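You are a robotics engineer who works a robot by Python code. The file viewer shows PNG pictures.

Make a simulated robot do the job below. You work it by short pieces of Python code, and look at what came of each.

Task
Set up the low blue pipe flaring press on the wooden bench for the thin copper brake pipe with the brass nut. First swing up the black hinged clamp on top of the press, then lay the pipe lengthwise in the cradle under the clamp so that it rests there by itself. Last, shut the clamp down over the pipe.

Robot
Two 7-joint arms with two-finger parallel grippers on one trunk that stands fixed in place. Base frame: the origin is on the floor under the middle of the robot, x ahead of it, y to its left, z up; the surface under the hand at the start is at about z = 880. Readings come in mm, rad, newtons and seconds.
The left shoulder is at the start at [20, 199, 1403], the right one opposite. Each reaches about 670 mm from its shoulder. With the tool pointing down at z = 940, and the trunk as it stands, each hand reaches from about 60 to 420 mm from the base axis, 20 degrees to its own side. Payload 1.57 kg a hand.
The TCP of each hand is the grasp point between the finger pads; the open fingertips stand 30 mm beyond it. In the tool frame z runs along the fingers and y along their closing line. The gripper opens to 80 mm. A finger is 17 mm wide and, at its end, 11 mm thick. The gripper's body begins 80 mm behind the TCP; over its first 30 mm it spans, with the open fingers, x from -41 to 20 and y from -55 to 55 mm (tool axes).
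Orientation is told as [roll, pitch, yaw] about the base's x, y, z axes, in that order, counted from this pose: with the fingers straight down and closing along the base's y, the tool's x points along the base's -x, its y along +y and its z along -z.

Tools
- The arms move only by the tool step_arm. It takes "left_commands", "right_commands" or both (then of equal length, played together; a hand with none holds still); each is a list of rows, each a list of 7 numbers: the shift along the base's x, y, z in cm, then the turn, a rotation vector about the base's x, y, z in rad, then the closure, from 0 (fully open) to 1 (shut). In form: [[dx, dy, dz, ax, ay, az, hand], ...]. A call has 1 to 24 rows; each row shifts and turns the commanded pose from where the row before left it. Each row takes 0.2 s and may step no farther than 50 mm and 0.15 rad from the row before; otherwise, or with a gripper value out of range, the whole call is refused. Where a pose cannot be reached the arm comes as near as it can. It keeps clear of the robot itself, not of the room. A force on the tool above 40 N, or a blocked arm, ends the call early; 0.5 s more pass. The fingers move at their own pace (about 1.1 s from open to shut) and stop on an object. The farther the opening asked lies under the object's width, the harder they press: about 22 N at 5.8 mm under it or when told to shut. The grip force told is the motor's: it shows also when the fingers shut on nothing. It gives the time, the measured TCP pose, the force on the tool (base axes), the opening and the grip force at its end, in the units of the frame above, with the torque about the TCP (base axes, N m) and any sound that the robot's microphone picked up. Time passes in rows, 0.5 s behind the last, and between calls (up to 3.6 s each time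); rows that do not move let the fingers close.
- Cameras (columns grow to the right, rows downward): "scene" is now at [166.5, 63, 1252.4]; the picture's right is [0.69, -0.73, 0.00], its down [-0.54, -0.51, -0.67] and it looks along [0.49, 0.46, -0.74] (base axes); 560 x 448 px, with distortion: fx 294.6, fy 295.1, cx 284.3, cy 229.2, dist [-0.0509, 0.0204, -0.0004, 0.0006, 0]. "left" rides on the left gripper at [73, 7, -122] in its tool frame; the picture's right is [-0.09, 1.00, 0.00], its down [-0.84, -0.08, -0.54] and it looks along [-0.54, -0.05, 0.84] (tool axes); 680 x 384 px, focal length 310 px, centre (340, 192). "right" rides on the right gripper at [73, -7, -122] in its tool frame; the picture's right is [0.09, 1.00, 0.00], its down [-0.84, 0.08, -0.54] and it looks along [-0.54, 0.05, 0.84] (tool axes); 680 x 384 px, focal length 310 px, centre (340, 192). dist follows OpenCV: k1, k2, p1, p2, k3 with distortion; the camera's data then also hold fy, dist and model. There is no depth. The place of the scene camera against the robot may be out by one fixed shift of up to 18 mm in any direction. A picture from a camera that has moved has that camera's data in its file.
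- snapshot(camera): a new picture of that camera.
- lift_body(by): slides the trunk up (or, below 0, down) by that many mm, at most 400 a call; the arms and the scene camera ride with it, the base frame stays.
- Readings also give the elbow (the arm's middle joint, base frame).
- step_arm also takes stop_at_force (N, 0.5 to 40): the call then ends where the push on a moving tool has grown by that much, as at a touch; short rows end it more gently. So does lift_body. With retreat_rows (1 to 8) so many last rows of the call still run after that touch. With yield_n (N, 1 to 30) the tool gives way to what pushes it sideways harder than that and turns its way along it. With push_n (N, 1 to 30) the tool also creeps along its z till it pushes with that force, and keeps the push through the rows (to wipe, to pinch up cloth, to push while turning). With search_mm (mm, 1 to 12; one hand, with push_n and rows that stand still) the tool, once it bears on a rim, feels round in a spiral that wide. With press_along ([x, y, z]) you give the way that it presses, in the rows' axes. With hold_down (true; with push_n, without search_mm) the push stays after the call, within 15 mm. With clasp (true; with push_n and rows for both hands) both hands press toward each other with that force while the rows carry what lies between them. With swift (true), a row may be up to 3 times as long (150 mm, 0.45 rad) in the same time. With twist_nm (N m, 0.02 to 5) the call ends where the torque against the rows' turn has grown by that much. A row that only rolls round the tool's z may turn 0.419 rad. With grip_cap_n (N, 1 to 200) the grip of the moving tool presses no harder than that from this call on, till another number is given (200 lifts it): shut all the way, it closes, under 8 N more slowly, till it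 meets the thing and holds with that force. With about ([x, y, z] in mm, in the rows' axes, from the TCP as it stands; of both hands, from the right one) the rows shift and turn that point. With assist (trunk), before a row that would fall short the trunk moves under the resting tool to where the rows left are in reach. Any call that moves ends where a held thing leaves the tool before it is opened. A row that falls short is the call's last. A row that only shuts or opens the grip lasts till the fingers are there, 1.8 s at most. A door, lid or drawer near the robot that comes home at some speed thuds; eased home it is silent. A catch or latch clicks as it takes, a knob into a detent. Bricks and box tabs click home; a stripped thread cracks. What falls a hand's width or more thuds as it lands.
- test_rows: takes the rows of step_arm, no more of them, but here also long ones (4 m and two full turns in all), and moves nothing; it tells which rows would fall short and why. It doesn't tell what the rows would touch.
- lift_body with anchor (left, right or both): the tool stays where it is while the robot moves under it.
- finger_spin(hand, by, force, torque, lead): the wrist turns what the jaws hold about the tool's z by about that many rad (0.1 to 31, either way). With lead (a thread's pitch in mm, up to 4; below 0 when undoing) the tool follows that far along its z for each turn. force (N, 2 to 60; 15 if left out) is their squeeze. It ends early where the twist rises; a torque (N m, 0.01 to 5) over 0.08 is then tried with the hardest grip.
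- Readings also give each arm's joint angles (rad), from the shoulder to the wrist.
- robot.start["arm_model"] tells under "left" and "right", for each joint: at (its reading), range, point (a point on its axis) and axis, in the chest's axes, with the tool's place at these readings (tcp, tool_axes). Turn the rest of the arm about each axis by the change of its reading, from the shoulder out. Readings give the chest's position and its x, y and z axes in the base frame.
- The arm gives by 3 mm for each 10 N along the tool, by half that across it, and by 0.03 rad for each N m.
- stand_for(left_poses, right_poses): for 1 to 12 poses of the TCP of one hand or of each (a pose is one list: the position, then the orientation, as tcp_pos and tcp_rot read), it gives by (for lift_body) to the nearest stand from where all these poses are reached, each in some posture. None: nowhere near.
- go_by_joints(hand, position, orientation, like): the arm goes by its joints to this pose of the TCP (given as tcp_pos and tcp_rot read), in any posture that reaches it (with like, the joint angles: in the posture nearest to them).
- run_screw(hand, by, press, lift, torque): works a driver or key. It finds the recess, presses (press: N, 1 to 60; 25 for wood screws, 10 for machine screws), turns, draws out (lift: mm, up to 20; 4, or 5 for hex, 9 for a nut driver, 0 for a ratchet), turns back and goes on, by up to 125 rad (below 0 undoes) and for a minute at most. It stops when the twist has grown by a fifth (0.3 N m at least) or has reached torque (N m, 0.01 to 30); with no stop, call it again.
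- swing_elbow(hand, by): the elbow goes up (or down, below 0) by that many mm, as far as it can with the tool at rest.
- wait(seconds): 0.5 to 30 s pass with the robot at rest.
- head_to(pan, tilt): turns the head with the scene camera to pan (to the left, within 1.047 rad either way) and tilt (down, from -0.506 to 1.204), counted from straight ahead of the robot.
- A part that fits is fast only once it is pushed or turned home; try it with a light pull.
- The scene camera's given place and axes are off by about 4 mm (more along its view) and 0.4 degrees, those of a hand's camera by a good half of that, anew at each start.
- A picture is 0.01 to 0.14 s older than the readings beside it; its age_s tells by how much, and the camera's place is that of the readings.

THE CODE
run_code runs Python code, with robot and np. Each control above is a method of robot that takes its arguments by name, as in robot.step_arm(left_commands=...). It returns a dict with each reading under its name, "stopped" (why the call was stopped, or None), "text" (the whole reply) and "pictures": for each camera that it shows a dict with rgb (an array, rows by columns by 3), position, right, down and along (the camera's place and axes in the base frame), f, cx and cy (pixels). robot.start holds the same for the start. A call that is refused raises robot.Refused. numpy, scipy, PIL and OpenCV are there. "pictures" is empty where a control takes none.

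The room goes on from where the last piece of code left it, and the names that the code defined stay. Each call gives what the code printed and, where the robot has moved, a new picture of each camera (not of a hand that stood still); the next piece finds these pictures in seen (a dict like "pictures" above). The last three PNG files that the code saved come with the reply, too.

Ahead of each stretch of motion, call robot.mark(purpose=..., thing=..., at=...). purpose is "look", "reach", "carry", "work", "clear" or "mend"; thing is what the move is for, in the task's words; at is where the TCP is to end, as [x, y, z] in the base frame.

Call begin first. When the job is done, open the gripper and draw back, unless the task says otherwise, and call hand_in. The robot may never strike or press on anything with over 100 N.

Request:
begin()

```text
The code runs in /workdir/runs/start0.
time: 0.0
left_tcp_pos: [311.3, 327.2, 1248.0]
left_tcp_rot: [0.0, -0.001, -0.001]
left_wrist_force: [0.0, -0.2, 0.2]
left_ft_torque: [-0.02, 0.02, 0.03]
left_grip_width: 80.0
left_gripper_force: 0.0
left_joint angles: [1.059, 1.164, -0.691, 1.826, 1.471, -2.007, 0.553]
left_elbow: [126.5, 411.4, 1368.2]
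right_tcp_pos: [291.4, 44.9, 1266.4]
right_tcp_rot: [-0.001, 0.0, 0.0]
right_wrist_force: [-0.9, 1.0, 0.3]
right_ft_torque: [-0.01, 0.0, -0.01]
right_grip_width: 80.1
right_gripper_force: 0.0
right_joint angles: [1.618, -0.023, -1.321, 1.503, -1.539, 1.822, -1.606]
right_elbow: [256.4, -167.9, 1418.8]
trunk travel left (down, up): [-778.0, 462.0]
chest position: [-0.3, -1.0, 1403.1]
chest axes: [[1.0, 0.0, 0.0], [0.0, 1.0, 0.0], [0.0, 0.0, 1.0]]
head pan, tilt: [0.757, 0.838]
at 0 s; pictures: scene, right, left
```

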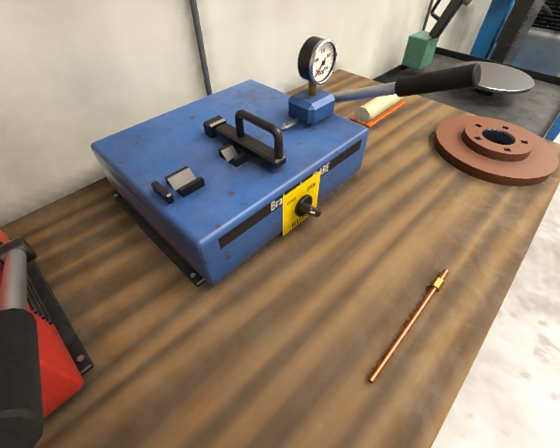

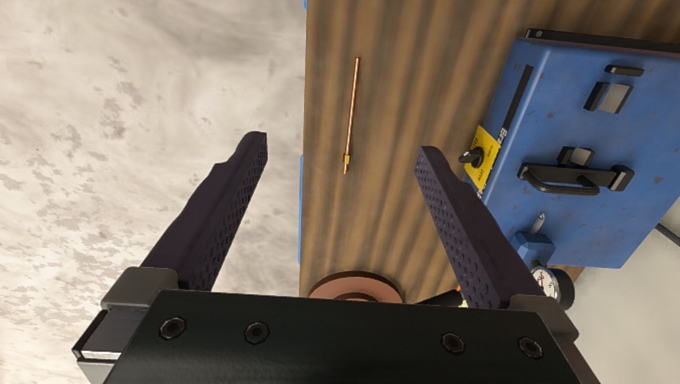

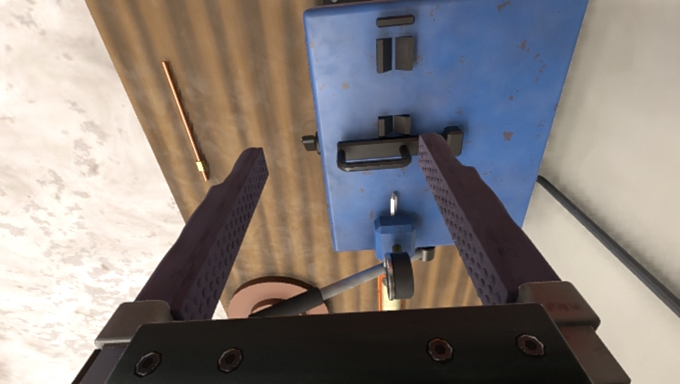

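```python
import cv2, json
from PIL import Image
print(robot.start.keys())
P0=robot.start['pictures']
for k,p in P0.items():
    print(k,{a:(b if a!='rgb' else b.shape) for a,b in p.items()})
print(robot.start['arm_model'])
def crop(p,box,s,name,grid=True):
    im=Image.fromarray(np.asarray(p['rgb']).astype(np.uint8)).crop(box)
    im=im.resize((im.width*s,im.height*s),Image.BICUBIC)
    a=np.array(im)
    if grid:
        st=10 if s>=6 else 20
        for u in range((box[0]//st+1)*st,box[2],st):
            x=int((u-box[0]+.5)*s); cv2.line(a,(x,0),(x,8),(255,255,0),1); cv2.putText(a,str(u),(x-12,20),0,.38,(255,255,0),1)
        for v in range((box[1]//st+1)*st,box[3],st):
            y=int((v-box[1]+.5)*s); cv2.line(a,(0,y),(8,y),(255,255,0),1); cv2.putText(a,str(v),(10,y+4),0,.38,(255,255,0),1)
    Image.fromarray(a).save(name)
crop(P0['scene'],(140,80,350,230),6,'a.png')
crop(P0['left'],(290,0,490,240),5,'b.png')
crop(P0['right'],(490,50,660,250),6,'c.png')
```

```text
dict_keys(['stopped', 'text', 'time', 'left_tcp_pos', 'left_tcp_rot', 'left_wrist_force', 'left_ft_torque', 'left_grip_width', 'left_gripper_force', 'left_joint angles', 'left_elbow', 'right_tcp_pos', 'right_tcp_rot', 'right_wrist_force', 'right_ft_torque', 'right_grip_width', 'right_gripper_force', 'right_joint angles', 'right_elbow', 'trunk travel left (down, up)', 'chest position', 'chest axes', 'head pan, tilt', 'pictures', 'arm_model'])
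scene {'position': array([ 166.5,   63. , 1252.4]), 'right': array([ 0.6869, -0.7268,  0.    ]), 'down': array([-0.5397, -0.5101, -0.6697]), 'along': array([ 0.4867,  0.46  , -0.7426]), 'f': 294.6, 'cx': 284.3, 'cy': 229.2, 'fy': 295.1, 'dist': array([-0.0509,  0.0204, -0.0004,  0.0006,  0.    ]), 'model': 'radial', 'age_s': 0.035, 'rgb': (448, 560, 3)}
right {'position': array([ 219.9,   38.3, 1388.1]), 'right': array([-9.050e-02,  9.959e-01, -4.000e-04]), 'down': array([0.8374, 0.0763, 0.5413]), 'along': array([ 0.5391,  0.0487, -0.8409]), 'f': 310.5, 'cx': 340.0, 'cy': 192.0, 'age_s': 0.047, 'rgb': (384, 680, 3)}
left {'position': array([ 238.6,  335.7, 1370.4]), 'right': array([ 0.0915,  0.9958, -0.0012]), 'down': array([ 0.8379, -0.0763,  0.5404]), 'along': array([ 0.538 , -0.0505, -0.8414]), 'f': 310.5, 'cx': 340.0, 'cy': 192.0, 'age_s': 0.036, 'rgb': (384, 680, 3)}
{'left': {'at': [1.05941, 1.16413, -0.69045, 1.82631, 1.47184, -2.00695, 0.55309], 'range': [[-1.15192, 2.96706], [-0.40143, 2.56563], [-2.56563, 2.56563], [0.03491, 2.51327], [-2.86234, 2.86234], [-2.00713, 2.00713], [-3.00197, 3.00197]], 'point': [[20.0, 137.8, 0.0], [20.0, 198.9, 0.0], [44.7, 264.8, -13.9], [125.7, 412.0, -36.2], [194.9, 400.0, -8.7], [310.7, 328.6, 54.7], [310.7, 328.6, -0.3]], 'axis': [[0.0, -1.0, 0.0], [0.4894, 0.0, 0.8721], [-0.3449, -0.9185, 0.1936], [0.3058, -0.3049, -0.9019], [-0.7715, 0.4758, -0.4225], [-0.525, -0.8511, 0.0002], [0.0001, 0.0002, 1.0]], 'slides': [False, False, False, False, False, False, False], 'tcp': [310.7, 328.6, -155.3], 'tool_axes': [[-1.0, -0.0003, 0.0001], [-0.0003, 1.0, -0.0002], [-0.0001, -0.0002, -1.0]]}, 'right': {'at': [1.6174, -0.02304, -1.32052, 1.50238, -1.54025, 1.82247, -1.60605], 'range': [[-1.15192, 2.96706], [-0.40143, 2.56563], [-2.56563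, 2.56563], [0.03491, 2.51327], [-2.86234, 2.86234], [-2.00713, 2.00713], [-3.00197, 3.00197]], 'point': [[20.0, -137.8, 0.0], [20.0, -198.9, 0.0], [91.7, -197.3, 3.3], [258.0, -168.1, 17.6], [286.6, -100.8, 36.0], [291.8, 44.5, 73.3], [291.8, 44.5, 18.3]], 'axis': [[0.0, -1.0, 0.0], [0.0466, 0.0, -0.9989], [0.9987, 0.023, 0.0465], [-0.0394, -0.2476, 0.9681], [0.0345, 0.9679, 0.249], [-0.9994, 0.0357, 0.0], [0.0, 0.0, -1.0]], 'slides': [False, False, False, False, False, False, False], 'tcp': [291.8, 44.5, -136.7], 'tool_axes': [[-1.0, 0.0005, 0.0], [0.0005, 1.0, 0.0], [0.0, 0.0, -1.0]]}}
at 0 s; pictures: a.png, b.png, c.png
```

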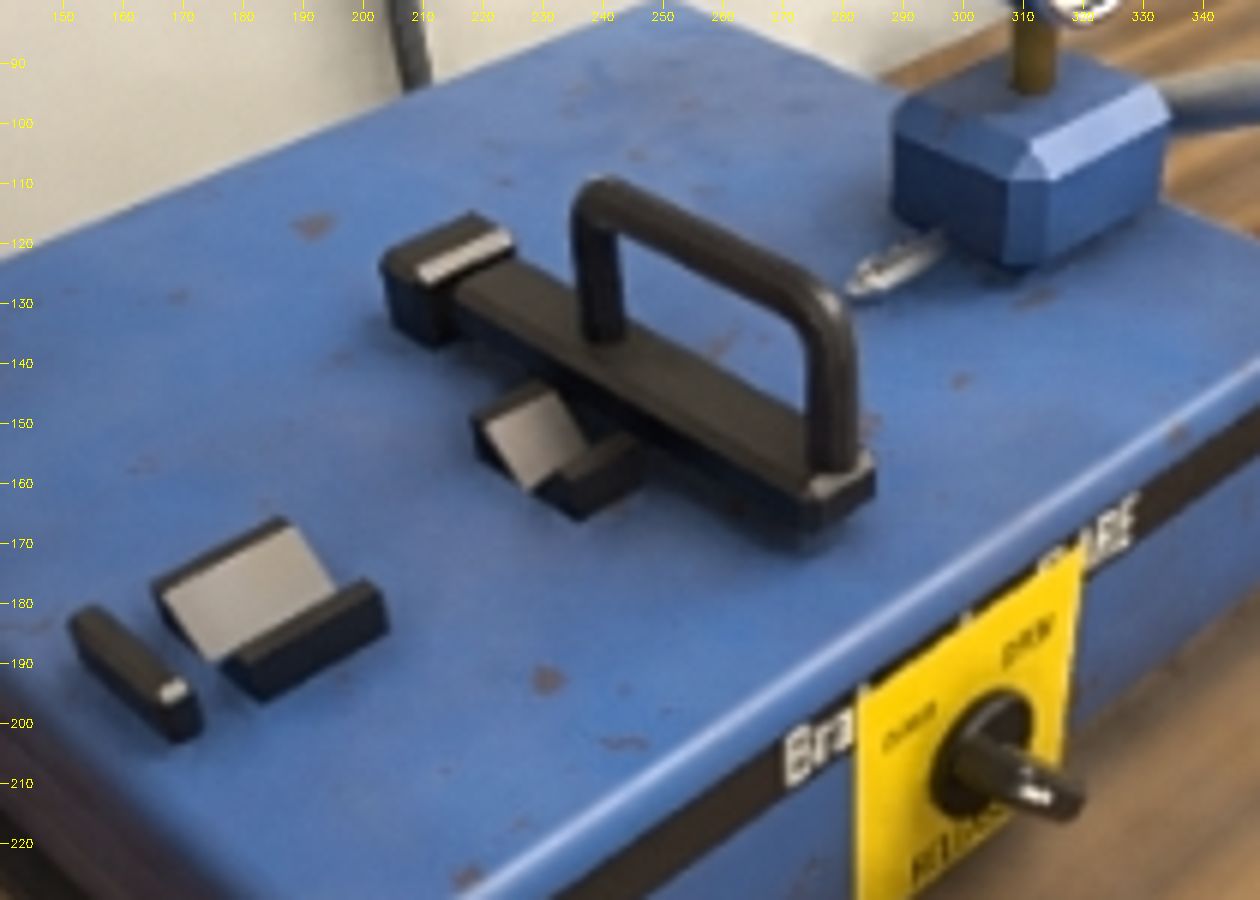

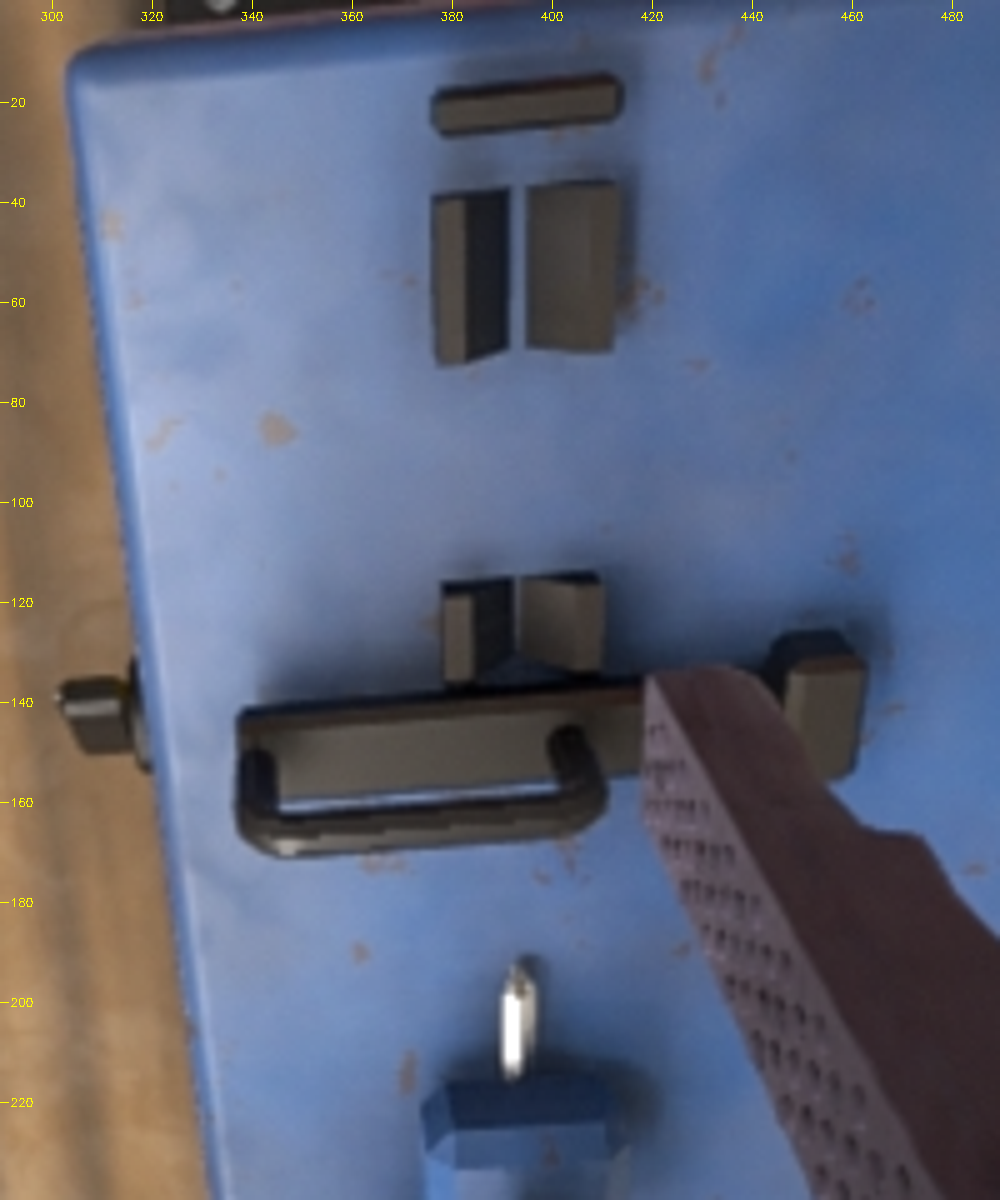

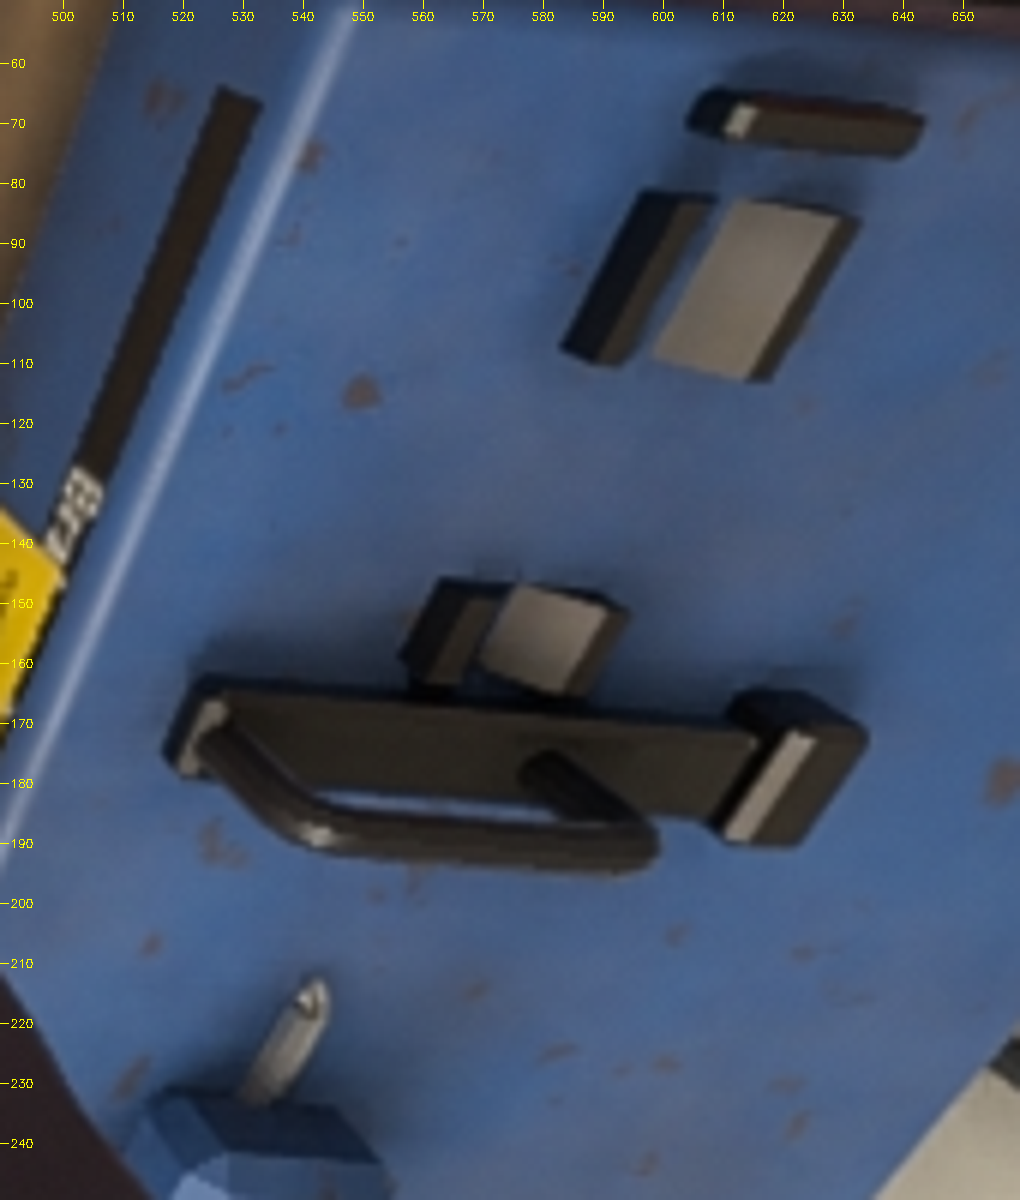

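```python
def ray(p,uv):
    u,v=uv
    if 'dist' in p:
        K=np.array([[p['f'],0,p['cx']],[0,p['fy'],p['cy']],[0,0,1]])
        x,y=cv2.undistortPoints(np.array([[[u,v]]],float),K,np.array(p['dist']))[0,0]
    else:
        x=(u-p['cx'])/p['f'];y=(v-p['cy'])/p['f']
    d=np.array(p['along'])+x*np.array(p['right'])+y*np.array(p['down'])
    return np.array(p['position'],float),d/np.linalg.norm(d)
def proj(p,X):
    d=np.array(X,float)-p['position']
    x=d@p['right']/(d@p['along']);y=d@p['down']/(d@p['along'])
    if 'dist' in p:
        k1,k2,p1,p2,k3=p['dist'];r2=x*x+y*y;k=1+k1*r2+k2*r2*r2
        x,y=x*k+2*p1*x*y+p2*(r2+2*x*x),y*k+p1*(r2+2*y*y)+2*p2*x*y
    return np.array([p['cx']+p['f']*x,p['cy']+p.get('fy',p['f'])*y])
def tri(obs):
    A=np.zeros((3,3));b=np.zeros(3)
    for p,uv in obs:
        o,d=ray(p,uv);M=np.eye(3)-np.outer(d,d);A+=M;b+=M@o
    X=np.linalg.solve(A,b)
    return X,[np.round(proj(p,X)-uv,1) for p,uv in obs]
def onz(p,uv,z):
    o,d=ray(p,uv);return o+d*(z-o[2])/d[2]
np.set_printoptions(precision=3,suppress=True,linewidth=150)
S,L,R=P0['scene'],P0['left'],P0['right']
def cs(x,y):return (140+x/6-.5,80+y/6-.5)
def cl(x,y):return (290+x/5-.5,y/5-.5)
def cr(x,y):return (490+x/6-.5,50+y/6-.5)
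F={
'rust1':(cs(548,680),cl(277,430),cr(361,392)),
'rust2':(cs(312,227),(508,135.5),cr(1003,781)),
'ramtip':(cs(848,292),cl(518,962),cr(318,980)),
'V1 far top outer x-':(cs(152,587),cl(615,183),cr(861,220)),
'V1 far top outer x+':(cs(280,516),cl(612,350),cr(771,380)),
'V1 far top in x-':(cs(163,597),cl(588,185),cr(838,216)),
'V1 far top in x+':(cs(293,526),cl(585,352),cr(748,379)),
'V1 far bottom x-':(cs(213,661),cl(527,186),cr(735,199)),
'V1 near top in x-':(cs(224,660),cl(465,198),cr(717,199)),
'V1 near top in x+':(cs(365,578),cl(466,364),cr(622,365)),
'V2 far top outer x-':(cs(472,414),cl(605,584),cr(629,611)),
'V2 far top outer x+':(cs(538,380),cl(601,672),cr(585,697)),
'V2 near top in x-':(cs(558,470),cl(472,594),cr(503,599)),
'hinge top far x-':(cs(385,255),cl(862,668),cr(866,740)),
'hinge top far x+':(cs(472,212),cl(853,772),cr(800,843)),
'hinge top near x-':(cs(415,268),cl(802,672),cr(815,738)),
'post far base':(cs(603,335),cl(568,743),cr(540,770)),
'post near base':(cs(833,465),cl(257,765),cr(222,745)),
'handle near corner':(cs(820,305),cl(272,832),cr(310,832)),
'handle far corner':(cs(600,200),cl(585,808),cr(635,848)),
}
for k,(s,l,r) in F.items():
    X,e=tri([(L,l),(R,r)]);X3,e3=tri([(L,l),(R,r),(S,s)])
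    print(k,X.round(1),e,'scene err',(proj(S,X)-s).round(1),X3.round(1))
crop(S,(350,250,470,400),7,'a.png')
crop(L,(140,45,240,195),7,'b.png')
crop(R,(310,45,400,190),7,'c.png')
```

```text
rust1 [333.7 332.5 979.5] [array([-0. , -0.7]), array([-0.2,  0.6])] scene err [-4.8  3.9] [335.4 330.5 983.3]
rust2 [419.2 546.  976. ] [array([ 0. , -1.2]), array([-0.3,  1. ])] scene err [-1.1  7. ] [415.3 535.6 990.2]
ramtip [489.5 390.3 986.1] [array([-0.1, -1. ]), array([-0.1,  0.9])] scene err [-5.8  6.4] [488.6 385.4 994.7]
V1 far top outer x- [285.4 410.8 991.1] [array([ 0. , -0.4]), array([-0.2,  0.3])] scene err [-1.7  4.6] [286.2 408.3 996.9]
V1 far top outer x+ [319.8 411.2 991.8] [array([ 0. , -0.8]), array([-0.3,  0.7])] scene err [-2.7  5.1] [320.5 408.1 998.2]
V1 far top in x- [285.1 404.7 992. ] [array([ 0. , -0.5]), array([-0.3,  0.4])] scene err [-1.7  4.4] [285.8 402.4 997.5]
V1 far top in x+ [319.5 404.7 993.2] [array([ 0. , -0.7]), array([-0.3,  0.6])] scene err [-2.8  4.5] [320.3 402.  998.7]
V1 far bottom x- [285.8 393.4 978.3] [array([-0. , -0.4]), array([-0.2,  0.3])] scene err [-2.5  4.5] [286.9 391.1 983.9]
V1 near top in x- [284.6 377.9 992.1] [array([-0. , -1.1]), array([-0.5,  0.9])] scene err [-1.6  2.7] [285.3 376.7 995. ]
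V1 near top in x+ [319.8 377.6 991.3] [array([-0. , -0.9]), array([-0.3,  0.8])] scene err [-3.4  4.8] [320.8 375.1 996.8]
V2 far top outer x- [376.1 411.6 989.9] [array([-0. , -0.8]), array([-0.2,  0.7])] scene err [-3.9  6.8] [376.  406.9 999.1]
V2 far top outer x+ [398.  410.7 992.8] [array([-0. , -1.1]), array([-0.3,  1. ])] scene err [-3.8  5.4] [398.  406.8 999.9]
V2 near top in x- [374.5 377.9 993.2] [array([-0. , -0.8]), array([-0.2,  0.7])] scene err [-5.7  4.9] [376.  374.7 998.5]
hinge top far x- [ 398.6  473.8 1002.5] [array([-0. , -1.2]), array([-0.3,  1. ])] scene err [-2.6  6.8] [ 397.   467.2 1012.9]
hinge top far x+ [ 427.4  474.7 1002.9] [array([-0. , -1.2]), array([-0.2,  1. ])] scene err [-3.7  7.3] [ 425.4  467.3 1014. ]
hinge top near x- [ 397.4  457.9 1005.5] [array([-0. , -0.9]), array([-0.2,  0.8])] scene err [-2.9  6.5] [ 396.2  452.2 1015. ]
post far base [ 413.   400.8 1002.6] [array([-0. , -0.8]), array([-0.2,  0.7])] scene err [-4.1  6. ] [ 412.7  396.8 1010.2]
post near base [ 411.5  320.5 1004.7] [array([-0. , -0.4]), array([-0.1,  0.3])] scene err [-7.1  4. ] [ 413.5  317.7 1008.2]
handle near corner [ 413.8  323.9 1038.7] [array([-0. , -0.1]), array([-0. ,  0.1])] scene err [-6.4  8. ] [ 413.8  320.4 1046.4]
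handle far corner [ 413.   398.8 1038.2] [array([-0.1, -1.2]), array([-0.2,  1. ])] scene err [-5.6  7.7] [ 412.6  393.8 1046.7]
at 0 s; pictures: a.png, b.png, c.png
```

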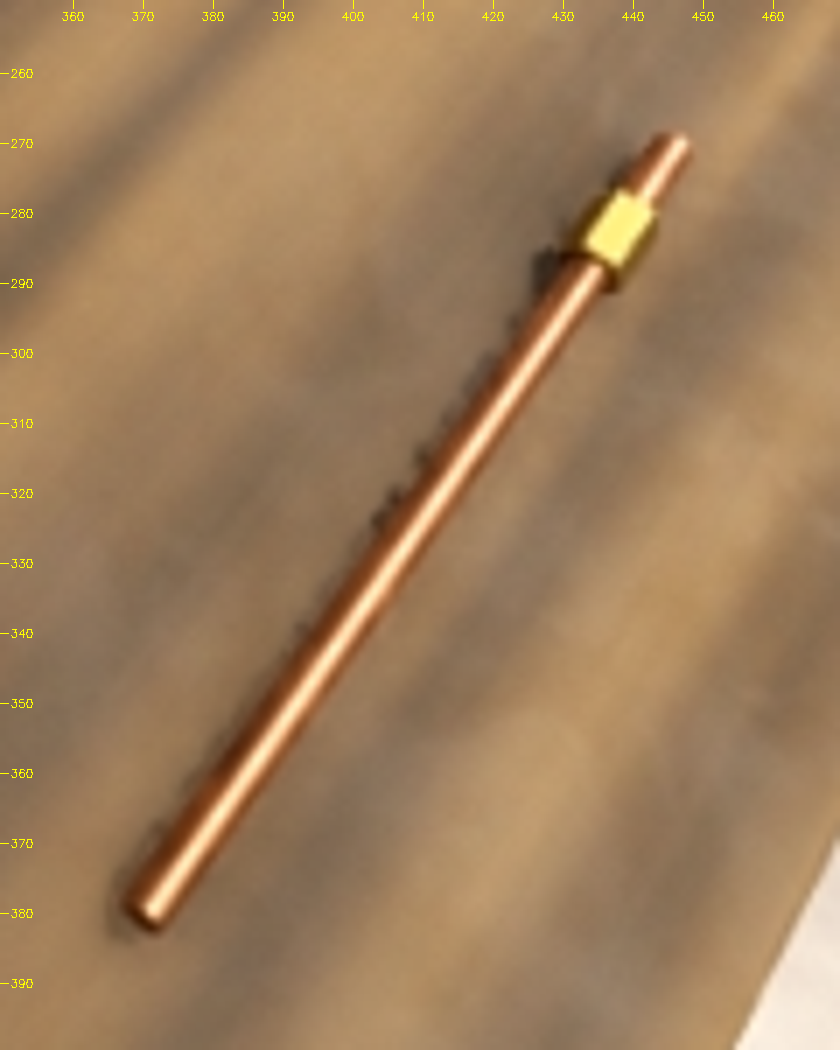

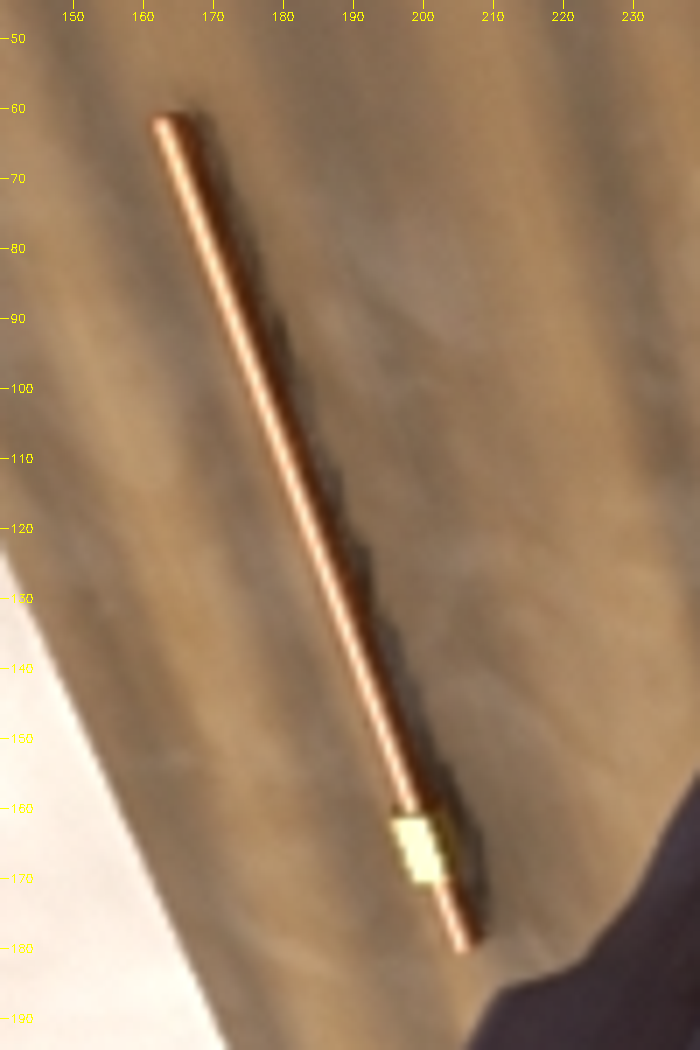

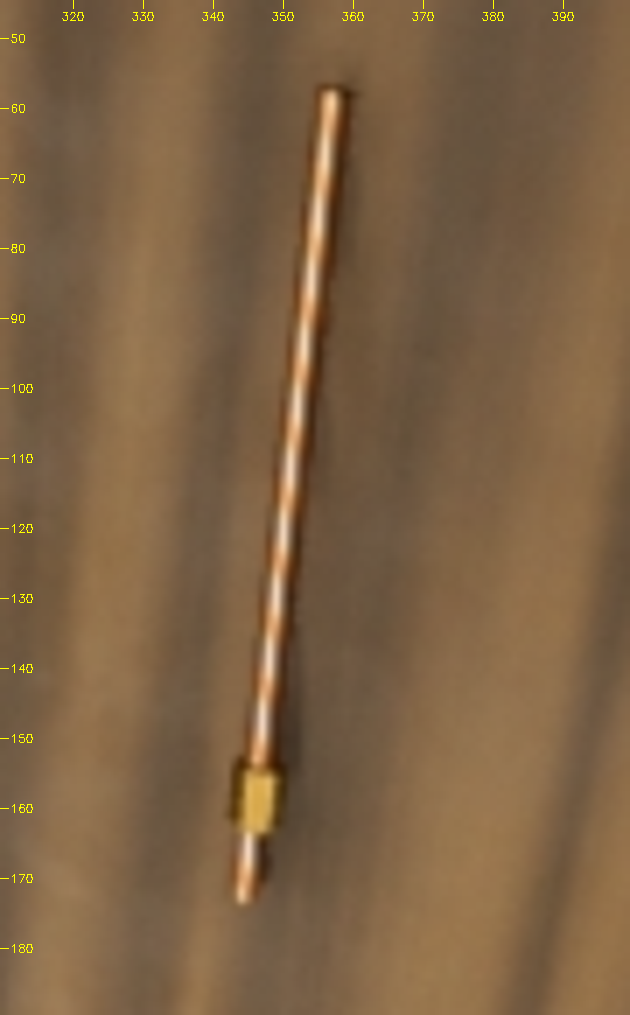

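```python
def c_(b,s): return lambda x,y:(b[0]+x/s-.5,b[1]+y/s-.5)
a,b,c=c_((350,250),7),c_((140,45),7),c_((310,45),7)
G={'tail':(a(143,914),b(172,118),c(333,90)),'tip':(a(673,140),b(470,945),c(247,901)),'nut':(a(612,238),b(425,846),c(257,800))}
for k,(s,l,r) in G.items():
    X,e=tri([(L,l),(R,r)]);X3,e3=tri([(L,l),(R,r),(S,s)])
    print(k,X.round(1),e,'scene err',(proj(S,X)-s).round(1),X3.round(1))
# bundle adjust
from scipy.optimize import least_squares
from scipy.spatial.transform import Rotation as Ro
ALL={**F,**G}
def adj(p,x):
    q=dict(p);Rm=Ro.from_rotvec(x[3:6]).as_matrix();q['position']=p['position']+x[:3]
    for k in('right','down','along'):q[k]=Rm@p[k]
    return q
keys=list(ALL)
def res(x):
    cams=[adj(S,x[:6]),adj(L,x[6:12]),adj(R,x[12:18])]
    r=[x[:3]/11,x[3:6]/.007,x[6:9]/2.3,x[9:12]/.004,x[12:15]/2.3,x[15:18]/.004]
    for i,k in enumerate(keys):
        for cam,uv in zip(cams,ALL[k]): r.append((proj(cam,x[18+3*i:21+3*i])-uv)/.5)
    return np.concatenate(r)
x0=np.concatenate([np.zeros(18)]+[tri([(L,ALL[k][1]),(R,ALL[k][2])])[0] for k in keys])
sol=least_squares(res,x0,loss='soft_l1');print(sol.x[:18].reshape(3,6),sol.cost)
for i,k in enumerate(keys):print(k,sol.x[18+3*i:21+3*i].round(1))
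S2,L2,R2=adj(S,sol.x[:6]),adj(L,sol.x[6:12]),adj(R,sol.x[12:18])
print('gauge',tri([(S2,(322,61)),(R2,(545,285)),(L2,(388,276))]))
print('lever grip start',tri([(S2,(398,87)),(L2,(320,296))]))
print('box far corners',onz(S2,(92,146),979),onz(S2,(251,80),979),onz(S2,(199,240),979),onz(S2,(368,128),979))
print('bench edge',onz(S2,(0,226),880),onz(S2,(340,69),880),onz(S2,(424,447),880))
crop(S,(0,0,560,448),2,'a.png');crop(L,(0,0,680,384),2,'b.png');crop(R,(0,0,680,384),2,'c.png')
```

```text
tail [299.5  71.2 885.5] [array([0. , 0.2]), array([ 0. , -0.2])] scene err [-12.8  -6.1] [302.   65.2 880.7]
tip [496.6  72.1 891.7] [array([-0., -0.]), array([ 0., -0.])] scene err [-13.2  -0.7] [499.5  66.6 892.6]
nut [466.3  71.5 894.1] [array([-0. , -0.2]), array([-0. ,  0.2])] scene err [-12.7  -2.6] [469.8  65.7 892.4]
[[  3.245  19.36  -10.726  -0.01    0.006  -0.   ]
 [  0.4    -0.265  -0.506  -0.      0.      0.003]
 [ -0.545  -0.155   0.89    0.003  -0.002  -0.002]] 20.77165930796812
rust1 [333.7 332.4 983.3]
rust2 [417.8 543.6 981. ]
ramtip [488.8 390.2 989.2]
V1 far top outer x- [285.5 409.7 995.1]
V1 far top outer x+ [319.7 410.2 995.6]
V1 far top in x- [285.1 403.8 995.9]
V1 far top in x+ [319.4 404.  996.5]
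V1 far bottom x- [286.1 392.4 982.9]
V1 near top in x- [284.3 377.5 995.2]
V1 near top in x+ [319.7 376.9 995.3]
V2 far top outer x- [375.5 410.5 994.6]
V2 far top outer x+ [397.4 410.3 995.7]
V2 near top in x- [374.5 377.6 995.8]
hinge top far x- [ 397.8  472.5 1006.3]
hinge top far x+ [ 426.6  473.4 1006.7]
hinge top near x- [ 396.7  457.  1008.9]
post far base [ 412.3  400.6 1005.6]
post near base [ 411.6  320.9 1006. ]
handle near corner [ 412.3  324.2 1043.4]
handle far corner [ 412.6  398.3 1041.3]
tail [300.1  72.4 887.6]
tip [497.6  72.8 892.1]
nut [467.5  72.1 892.7]
gauge (array([ 556.814,  370.506, 1081.822]), [array([-0.6, -0.6]), array([-0.9,  1.8]), array([-0.2, -2.3])])
lever grip start (array([ 627.889,  270.253, 1051.948]), [array([ 1. , -0.8]), array([ 0.5, -1. ])])
box far corners [254.274 590.178 979.   ] [604.583 592.208 979.   ] [258.772 300.741 979.   ] [607.608 295.652 979.   ]
bench edge [ 74.675 655.491 880.   ] [1027.222  643.     880.   ] [286.592  -2.846 880.   ]
at 0 s; pictures: a.png, b.png, c.png
```

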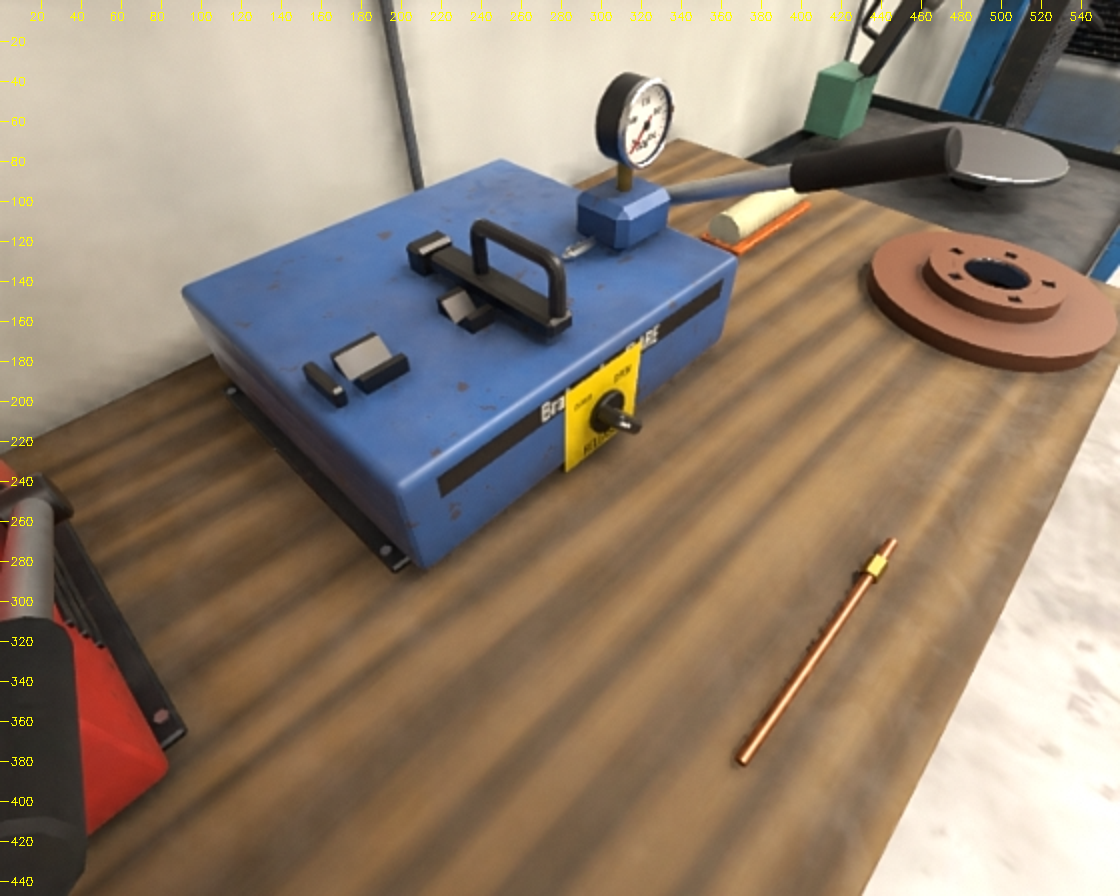

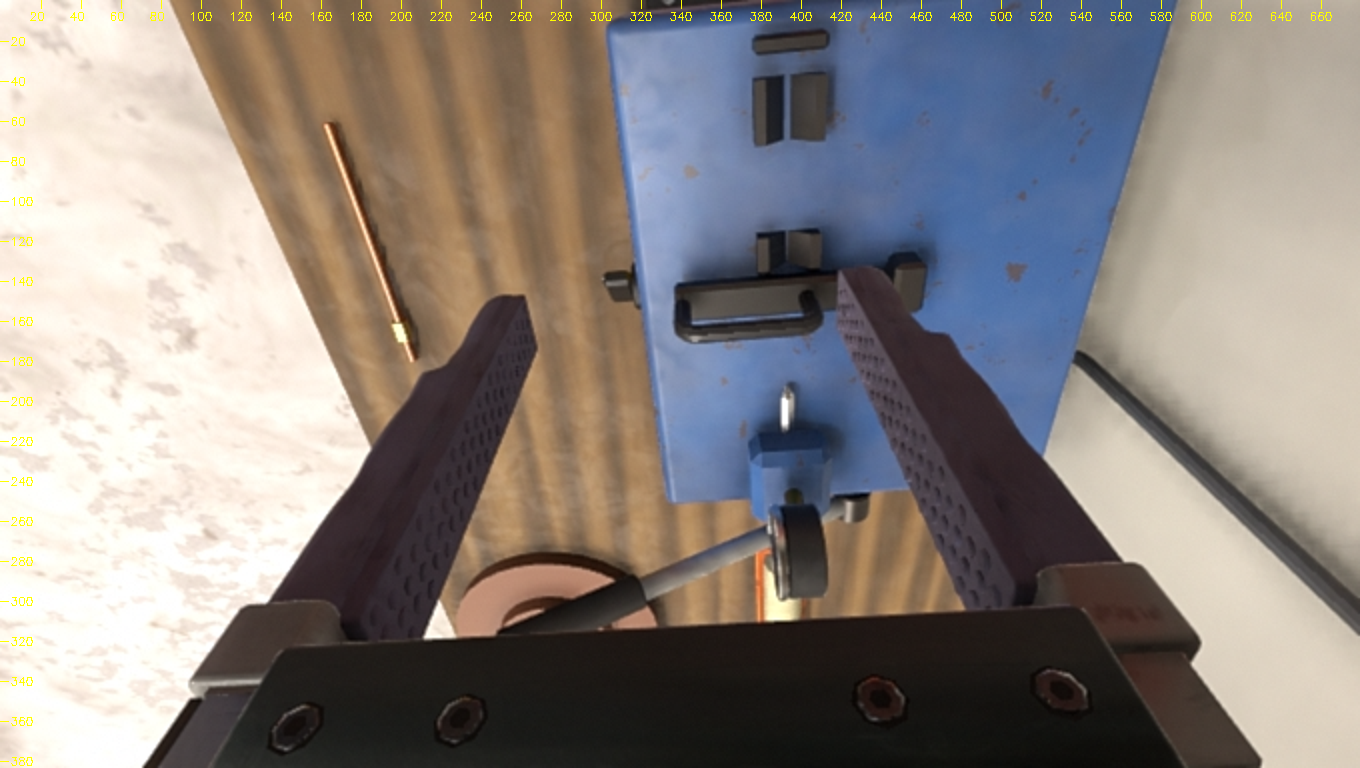

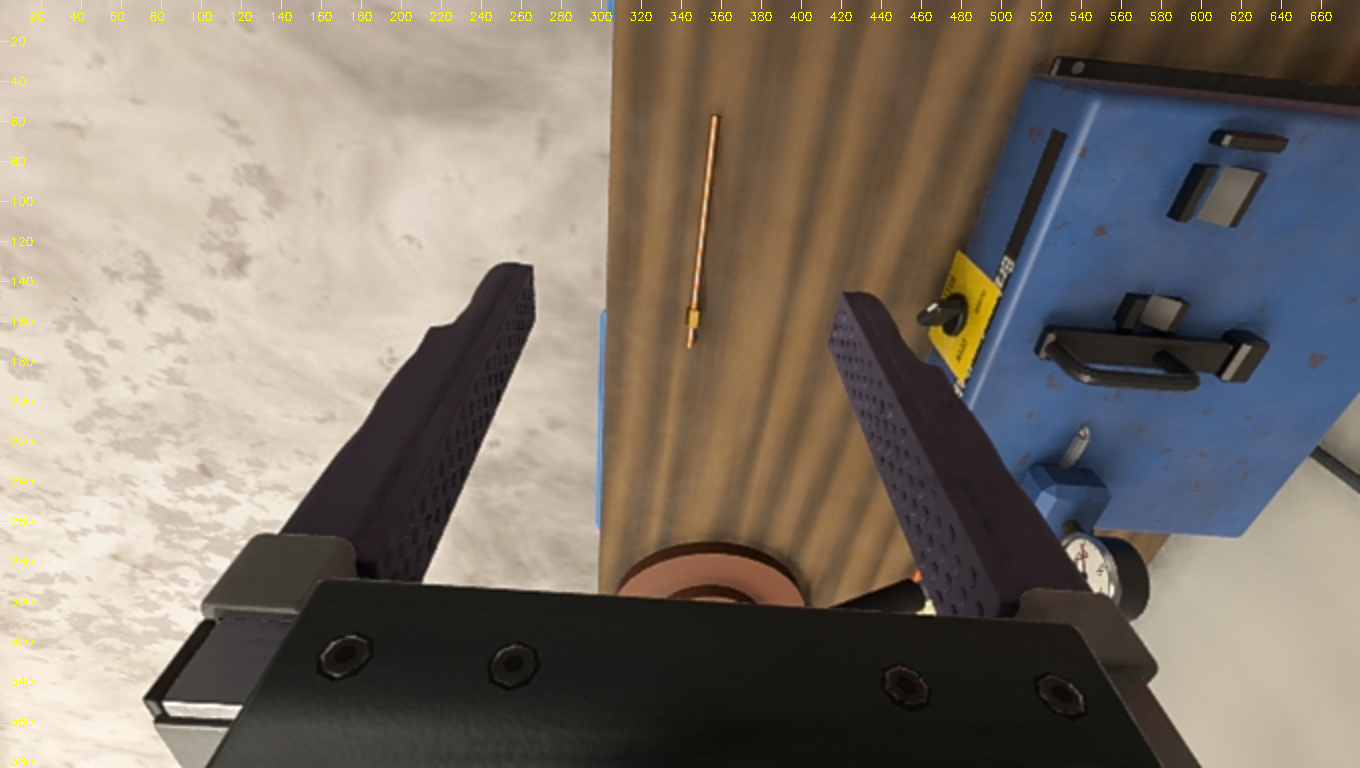

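```python
AM=robot.start['arm_model']['left']
q0=np.array(AM['at']);QR=np.array(AM['range']);PT=np.array(AM['point']);AX=np.array(AM['axis']);AX/=np.linalg.norm(AX,axis=1)[:,None]
T0=np.array(AM['tcp']);RT0=np.array(AM['tool_axes']).T
def rod(a,t):
    K=np.array([[0,-a[2],a[1]],[a[2],0,-a[0]],[-a[1],a[0],0]]);return np.eye(3)+np.sin(t)*K+(1-np.cos(t))*K@K
def fk(q,cz):
    Rm=np.eye(3);t=np.array([0,-1.,cz]);pts=[];axs=[]
    for i in range(7):
        pts.append(Rm@PT[i]+t);axs.append(Rm@AX[i])
        Ri=rod(AX[i],q[i]-q0[i]);t=t+Rm@(PT[i]-Ri@PT[i]);Rm=Rm@Ri
    return Rm@T0+t,Rm@RT0,np.array(pts),np.array(axs)
def ik(p,Rm,cz,q,n=60):
    q=q.copy();mid=QR.mean(1);half=(QR[:,1]-QR[:,0])/2
    for it in range(n):
        t,Rc,pts,axs=fk(q,cz)
        e=np.r_[(p-t)/200,Ro.from_matrix(Rm@Rc.T).as_rotvec()]
        if np.linalg.norm(e)<1e-3 and it>3:break
        J=np.r_[np.cross(axs,t-pts).T/200,axs.T]
        Jp=J.T@np.linalg.inv(J@J.T+1e-3*np.eye(6))
        dq=Jp@e-(np.eye(7)-Jp@J)@(((q-mid)/half)**7)*.1
        q=np.clip(q+dq*min(1,.3/np.abs(dq).max()),QR[:,0],QR[:,1])
    return q,np.linalg.norm(e[:3])*200,np.linalg.norm(e[3:])
RD=np.diag([-1.,1,-1])
def R_of(rpy):return Ro.from_euler('xyz',rpy).as_matrix()@RD
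def rpy_of(Rm):return Ro.from_matrix(Rm@RD.T).as_euler('xyz')
H=np.array([412,464.5,999.])
def Rh(th):return rod(np.array([-1.,0,0]),np.radians(th))
import itertools
def boxpts(x,y,z):return np.array(list(itertools.product(np.linspace(*x,3),np.linspace(*y,3),np.linspace(*z,3))))
HP=np.vstack([boxpts((-41,20),(-55,55),(-110,-80)),boxpts((-45,40),(-60,60),(-160,-110)),boxpts((50,98),(-18,32),(-150,-105)),boxpts((-40,40),(-40,40),(-250,-160))])
def dbox(P,lo,hi):
    d=np.maximum(np.array(lo)-P,P-np.array(hi));return np.where(d.max(1)>0,np.linalg.norm(np.maximum(d,0),axis=1),d.max(1)).min()
def clear(p,Rm):
    P=p+HP@Rm.T
    return dict(press=dbox(P,(252,295,880),(608,593,982)),v=dbox(P,(266,371,980),(398,411,996)),wall=650-P[:,1].max(),gauge=dbox(P,(520,365,980),(595,415,1120)))
def grasp(beta,a,bar=np.array([0,1.,0])):
    b,a=np.radians(beta),np.radians(a)
    z=np.array([np.cos(b),np.sin(b)*np.sin(a),-np.sin(b)*np.cos(a)])
    x=-bar+z*(bar@z);x/=np.linalg.norm(x)
    return np.c_[x,np.cross(z,x),z]
for cz in(1303,):
  for beta in (20,30,40,50):
    for a in (40,55,70,80):
        Rg=grasp(beta,a);g=np.array([412,350,1045.])-15*Rg[:,2]
        q=q0.copy();out=[]
        p_s,R_s,_,_=fk(q0,cz)
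        rv=Ro.from_matrix(Rg@R_s.T).as_rotvec()
        for s in np.linspace(0,1,8):q,_,_=ik(p_s+(g-p_s)*s,Ro.from_rotvec(rv*s).as_matrix()@R_s,cz,q)
        qs=q.copy();mx=-1
        for th in range(0,121,5):
            p=H+Rh(th)@(g-H);Rm=Rh(th)@Rg
            q2,ep,er=ik(p,Rm,cz,q)
            if ep>1.5 or er>.02 or clear(p,Rm)['wall']<15:break
            mx=th;q=q2
        print(beta,a,'max',mx,{k:round(v) for k,v in clear(g,Rg).items()},'wall',round(clear(p,Rm)['wall']),qs.round(2),q.round(2))
```

```text
20 40 max 95 {'press': 34, 'v': 23, 'wall': 281, 'gauge': 187} wall -1 [-0.31  0.87 -0.15  2.03 -0.53 -0.68  2.91] [ 0.26  0.99  0.36  0.68  2.12 -1.17  1.65]
20 55 max 95 {'press': 27, 'v': 18, 'wall': 287, 'gauge': 191} wall 13 [-0.31  0.7  -0.12  2.   -0.68 -0.66  2.88] [ 0.12  0.94  0.52  0.93  1.93 -1.07  1.87]
20 70 max 100 {'press': 18, 'v': 15, 'wall': 292, 'gauge': 195} wall 11 [-0.3   0.55 -0.08  1.94 -0.9  -0.59  2.96] [ 0.18  0.87  0.64  0.95  1.69 -1.12  2.05]
20 80 max 105 {'press': 11, 'v': 14, 'wall': 293, 'gauge': 198} wall 5 [-0.3   0.36  0.03  1.88 -1.06 -0.43  2.97] [ 0.26  0.83  0.72  0.91  1.54 -1.17  2.13]
30 40 max 80 {'press': 46, 'v': 42, 'wall': 292, 'gauge': 175} wall 11 [ 0.02  1.12 -0.57  2.11 -0.32 -1.06  2.99] [ 0.1   1.05  0.4   1.04  1.93 -1.12  1.75]
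30 55 max 90 {'press': 36, 'v': 37, 'wall': 302, 'gauge': 180} wall 5 [-0.09  0.87 -0.42  2.06 -0.54 -1.08  2.9 ] [ 0.32  0.95  0.55  0.91  1.59 -1.29  1.91]
30 70 max 95 {'press': 25, 'v': 33, 'wall': 308, 'gauge': 187} wall 13 [-0.13  0.69 -0.37  1.97 -0.81 -1.03  2.97] [ 0.4   0.83  0.74  1.    1.26 -1.38  2.1 ]
30 80 max 100 {'press': 15, 'v': 32, 'wall': 311, 'gauge': 192} wall 10 [-0.19  0.46 -0.21  1.89 -1.04 -0.84  2.99] [ 0.49  0.76  0.85  0.99  1.06 -1.44  2.18]
40 40 max 25 {'press': 59, 'v': 63, 'wall': 302, 'gauge': 162} wall 210 [ 0.44  1.15 -0.93  2.12 -0.07 -1.32  2.92] [-0.08  1.49 -0.2   2.11  0.53 -0.84  2.99]
40 55 max 85 {'press': 46, 'v': 57, 'wall': 315, 'gauge': 169} wall -3 [ 0.38  1.   -0.93  2.06 -0.32 -1.46  2.98] [ 0.48  1.02  0.37  0.88  1.48 -1.4   1.9 ]
40 70 max 95 {'press': 33, 'v': 52, 'wall': 325, 'gauge': 178} wall -4 [ 0.16  0.78 -0.71  1.94 -0.67 -1.42  2.99] [ 0.68  0.9   0.62  0.76  1.05 -1.54  2.01]
40 80 max 100 {'press': 20, 'v': 50, 'wall': 328, 'gauge': 184} wall -3 [ 0.    0.54 -0.47  1.84 -0.97 -1.23  3.  ] [ 0.76  0.81  0.8   0.79  0.76 -1.59  2.11]
50 40 max 70 {'press': 72, 'v': 84, 'wall': 311, 'gauge': 148} wall 4 [ 0.56  1.04 -0.91  2.07  0.11 -1.52  2.7 ] [ 0.62  1.22 -0.2   0.92  1.82 -1.33  1.69]
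50 55 max 80 {'press': 56, 'v': 77, 'wall': 328, 'gauge': 156} wall -2 [ 0.48  0.87 -0.91  1.99 -0.22 -1.66  2.78] [ 0.71  1.03  0.18  0.84  1.32 -1.54  1.84]
50 70 max 90 {'press': 40, 'v': 70, 'wall': 340, 'gauge': 166} wall -1 [ 0.39  0.72 -0.9   1.86 -0.55 -1.68  2.92] [ 0.86  0.9   0.46  0.75  0.87 -1.64  1.97]
50 80 max 95 {'press': 25, 'v': 67, 'wall': 345, 'gauge': 174} wall 11 [ 0.22  0.54 -0.69  1.74 -0.88 -1.54  2.99] [ 0.95  0.76  0.76  0.81  0.44 -1.71  2.06]
at 0 s; pictures: none, as the robot has not moved
```

```python
st=robot.start
def pose(r,h='left'):return np.array(r[h+'_tcp_pos'],float),R_of(r[h+'_tcp_rot'])
p_,R_=pose(st)
for uv in [(262,148),(248,148),(242,153),(232,172),(223,182),(211,186),(195,210),(178,237),(136,299),(419,134),(436,134),(444,140),(453,157),(462,165),(474,167),(490,190)]:
    o,d=ray(L,uv);o=R_.T@(o-p_);d=R_.T@d
    print(uv,(o+d*(8.5-o[0])/d[0]).round(1))
# conduit: vertical line, intersect horizontal bearings
o1,d1=ray(S2,(203,60));o2,d2=ray(L2,(600,235))
t=np.linalg.solve(np.c_[d1[:2],-d2[:2]],(o2-o1)[:2]);print('conduit',o1+t[0]*d1)
def frame(z,bar):
    z=np.array(z,float);z/=np.linalg.norm(z);x=bar-z*(bar@z);x/=np.linalg.norm(x);return np.c_[x,np.cross(z,x),z]
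B0=np.array([412,352,1045.]);DEP=15
def arc(th):
    # tool keeps its angle to the bar, and spins about it
    g=np.radians(52);s=np.radians(42-th*0.52)
    z=np.array([np.sin(g)*np.cos(s),np.cos(g),-np.sin(g)*np.sin(s)])
    Rm=Rh(th)@frame(z,np.array([0,1.,0]))
    return H+Rh(th)@(B0-H)-DEP*Rm[:,2],Rm
def rows_of(start,poses,grips):
    p,Rm=start;rows=[]
    if np.isscalar(grips):grips=[grips]*len(poses)
    for (p2,R2_),g in zip(poses,grips):
        rows.append([*((p2-p)/10),*Ro.from_matrix(R2_@Rm.T).as_rotvec(),g]);p,Rm=p2,R2_
    return [[float(v) for v in r] for r in rows]
q=q0.copy()
for th in range(0,126,15):
    p,Rm=arc(th);q,ep,er=ik(p,Rm,1403,q,200)
    print(th,p.round(),Rm[:,2],rpy_of(Rm),round(ep,1),q.round(2),fk(q,1403)[2][3].round(),{k:round(v) for k,v in clear(p,Rm).items()})
p,Rm=arc(0)
ps=[(p-60*Rm[:,2],Rm)]+[arc(t) for t in range(0,121,10)]
print(robot.test_rows(left_commands=rows_of(pose(st),ps,.5))['text'])
for tilt in (0,.1):
    Rp=R_of([0,-tilt,0])
    ps=[(np.array([350,250,1100.]),Rp),(np.array([372,72,1000.]),Rp),(np.array([374,72,885.])-30*Rp[:,2],Rp),(np.array([372,150,1060.]),Rp),(np.array([355,391,1060.]),Rp),(np.array([355,391,1012.]),Rp)]
    print(robot.test_rows(left_commands=rows_of(pose(st),ps,.5),right_commands=[[0,-20,0,0,0,0,0]]+[[0]*7]*5)['text'])
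```

```text
(262, 148) [  8.5 -38.5  26.2]
(248, 148) [  8.5 -46.3  27.8]
(242, 153) [  8.5 -47.9  22. ]
(232, 172) [  8.5 -47.1   1.8]
(223, 182) [  8.5 -48.5  -6.9]
(211, 186) [  8.5 -52.9  -9.5]
(195, 210) [  8.5 -52.8 -27. ]
(178, 237) [  8.5 -52.4 -42.5]
(136, 299) [  8.5 -52.6 -67.7]
(419, 134) [ 8.5 43.  27.3]
(436, 134) [ 8.5 51.1 25.5]
(444, 140) [ 8.5 52.9 17.5]
(453, 157) [ 8.5 51.7 -0.8]
(462, 165) [ 8.5 53.  -8.4]
(474, 167) [  8.5  57.  -10.9]
(490, 190) [  8.5  56.5 -28.3]
conduit [ 518.729  633.327 1031.654]
0 [ 403.  343. 1053.] [ 0.586  0.616 -0.527] [ 0.954  0.425 -1.045] 0.0 [ 0.8   0.82 -1.53  1.63 -0.02 -1.47 -0.01] [ 151.  355. 1277.] {'press': 65, 'v': 91, 'wall': 295, 'gauge': 146}
15 [ 402.  361. 1081.] [ 0.652  0.48  -0.587] [ 0.937  0.131 -1.031] 0.0 [ 0.78  1.06 -1.43  1.84  0.03 -1.27  0.15] [ 121.  394. 1307.] {'press': 99, 'v': 101, 'wall': 250, 'gauge': 143}
30 [ 401.  385. 1104.] [ 0.706  0.358 -0.611] [ 0.903 -0.158 -0.978] 0.0 [ 0.75  1.27 -1.34  1.91  0.09 -1.01  0.35] [  90.  418. 1337.] {'press': 125, 'v': 114, 'wall': 208, 'gauge': 153}
45 [ 401.  414. 1120.] [ 0.747  0.258 -0.613] [ 0.83  -0.432 -0.873] 0.0 [ 0.71  1.42 -1.28  1.87  0.15 -0.72  0.58] [  66.  430. 1361.] {'press': 142, 'v': 128, 'wall': 174, 'gauge': 169}
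60 [ 400.  445. 1129.] [ 0.774  0.18  -0.607] [ 0.68  -0.675 -0.685] 0.0 [ 0.67  1.5  -1.25  1.74  0.2  -0.43  0.82] [  52.  435. 1376.] {'press': 140, 'v': 136, 'wall': 148, 'gauge': 176}
75 [ 400.  478. 1129.] [ 0.787  0.12  -0.605] [ 0.404 -0.852 -0.365] 0.0 [ 0.68  1.51 -1.26  1.56  0.41 -0.17  0.9 ] [  50.  435. 1378.] {'press': 132, 'v': 133, 'wall': 118, 'gauge': 177}
90 [ 400.  510. 1121.] [ 0.785  0.066 -0.616] [ 0.    -0.908  0.084] 0.0 [ 1.71  1.42 -2.48  1.3   0.7   0.13  1.06] [  75.  432. 1390.] {'press': 126, 'v': 132, 'wall': 86, 'gauge': 177}
105 [ 400.  538. 1105.] [ 0.769  0.007 -0.639] [-0.376 -0.813  0.507] 0.1 [ 1.51  1.25 -2.51  0.93  0.64  0.46  1.59] [ 108.  420. 1377.] {'press': 111, 'v': 134, 'wall': 41, 'gauge': 185}
120 [ 401.  562. 1083.] [ 0.739 -0.07  -0.671] [-0.61  -0.613  0.788] 15.4 [ 1.03  1.06 -2.11  0.33  0.41  0.83  2.14] [ 131.  395. 1321.] {'press': 101, 'v': 140, 'wall': 2, 'gauge': 197}
left hand would fall short: row 14 (row 14: the arm is stretched; short by 11.0 mm and 0.087 rad; the last pose is in reach with the trunk moved by -50.0 mm; with assist the robot looks for a place from which the rows are in reach)
left hand would fall short: row 3 (row 3: the arm is stretched; short by 7.0 mm and 0.0 rad; another posture of the arm reaches the last pose; with assist the robot looks for a place from which the rows are in reach)
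right hand would fall short: row 1, 2, 3, 4, 5, 6 (row 1: the arm would meet the robot's body; short by 59.0 mm and 0.0 rad; the last pose is in reach with the trunk moved by 50.0 mm; with assist the robot looks for a place from which the rows are in reach)
right hand would fall short: row 1, 2, 3, 4, 5, 6 (row 1: the arm would meet the robot's body; short by 59.0 mm and 0.0 rad; the last pose is in reach with the trunk moved by 50.0 mm; with assist the robot looks for a place from which the rows are in reach)
at 0 s; pictures: scene
```

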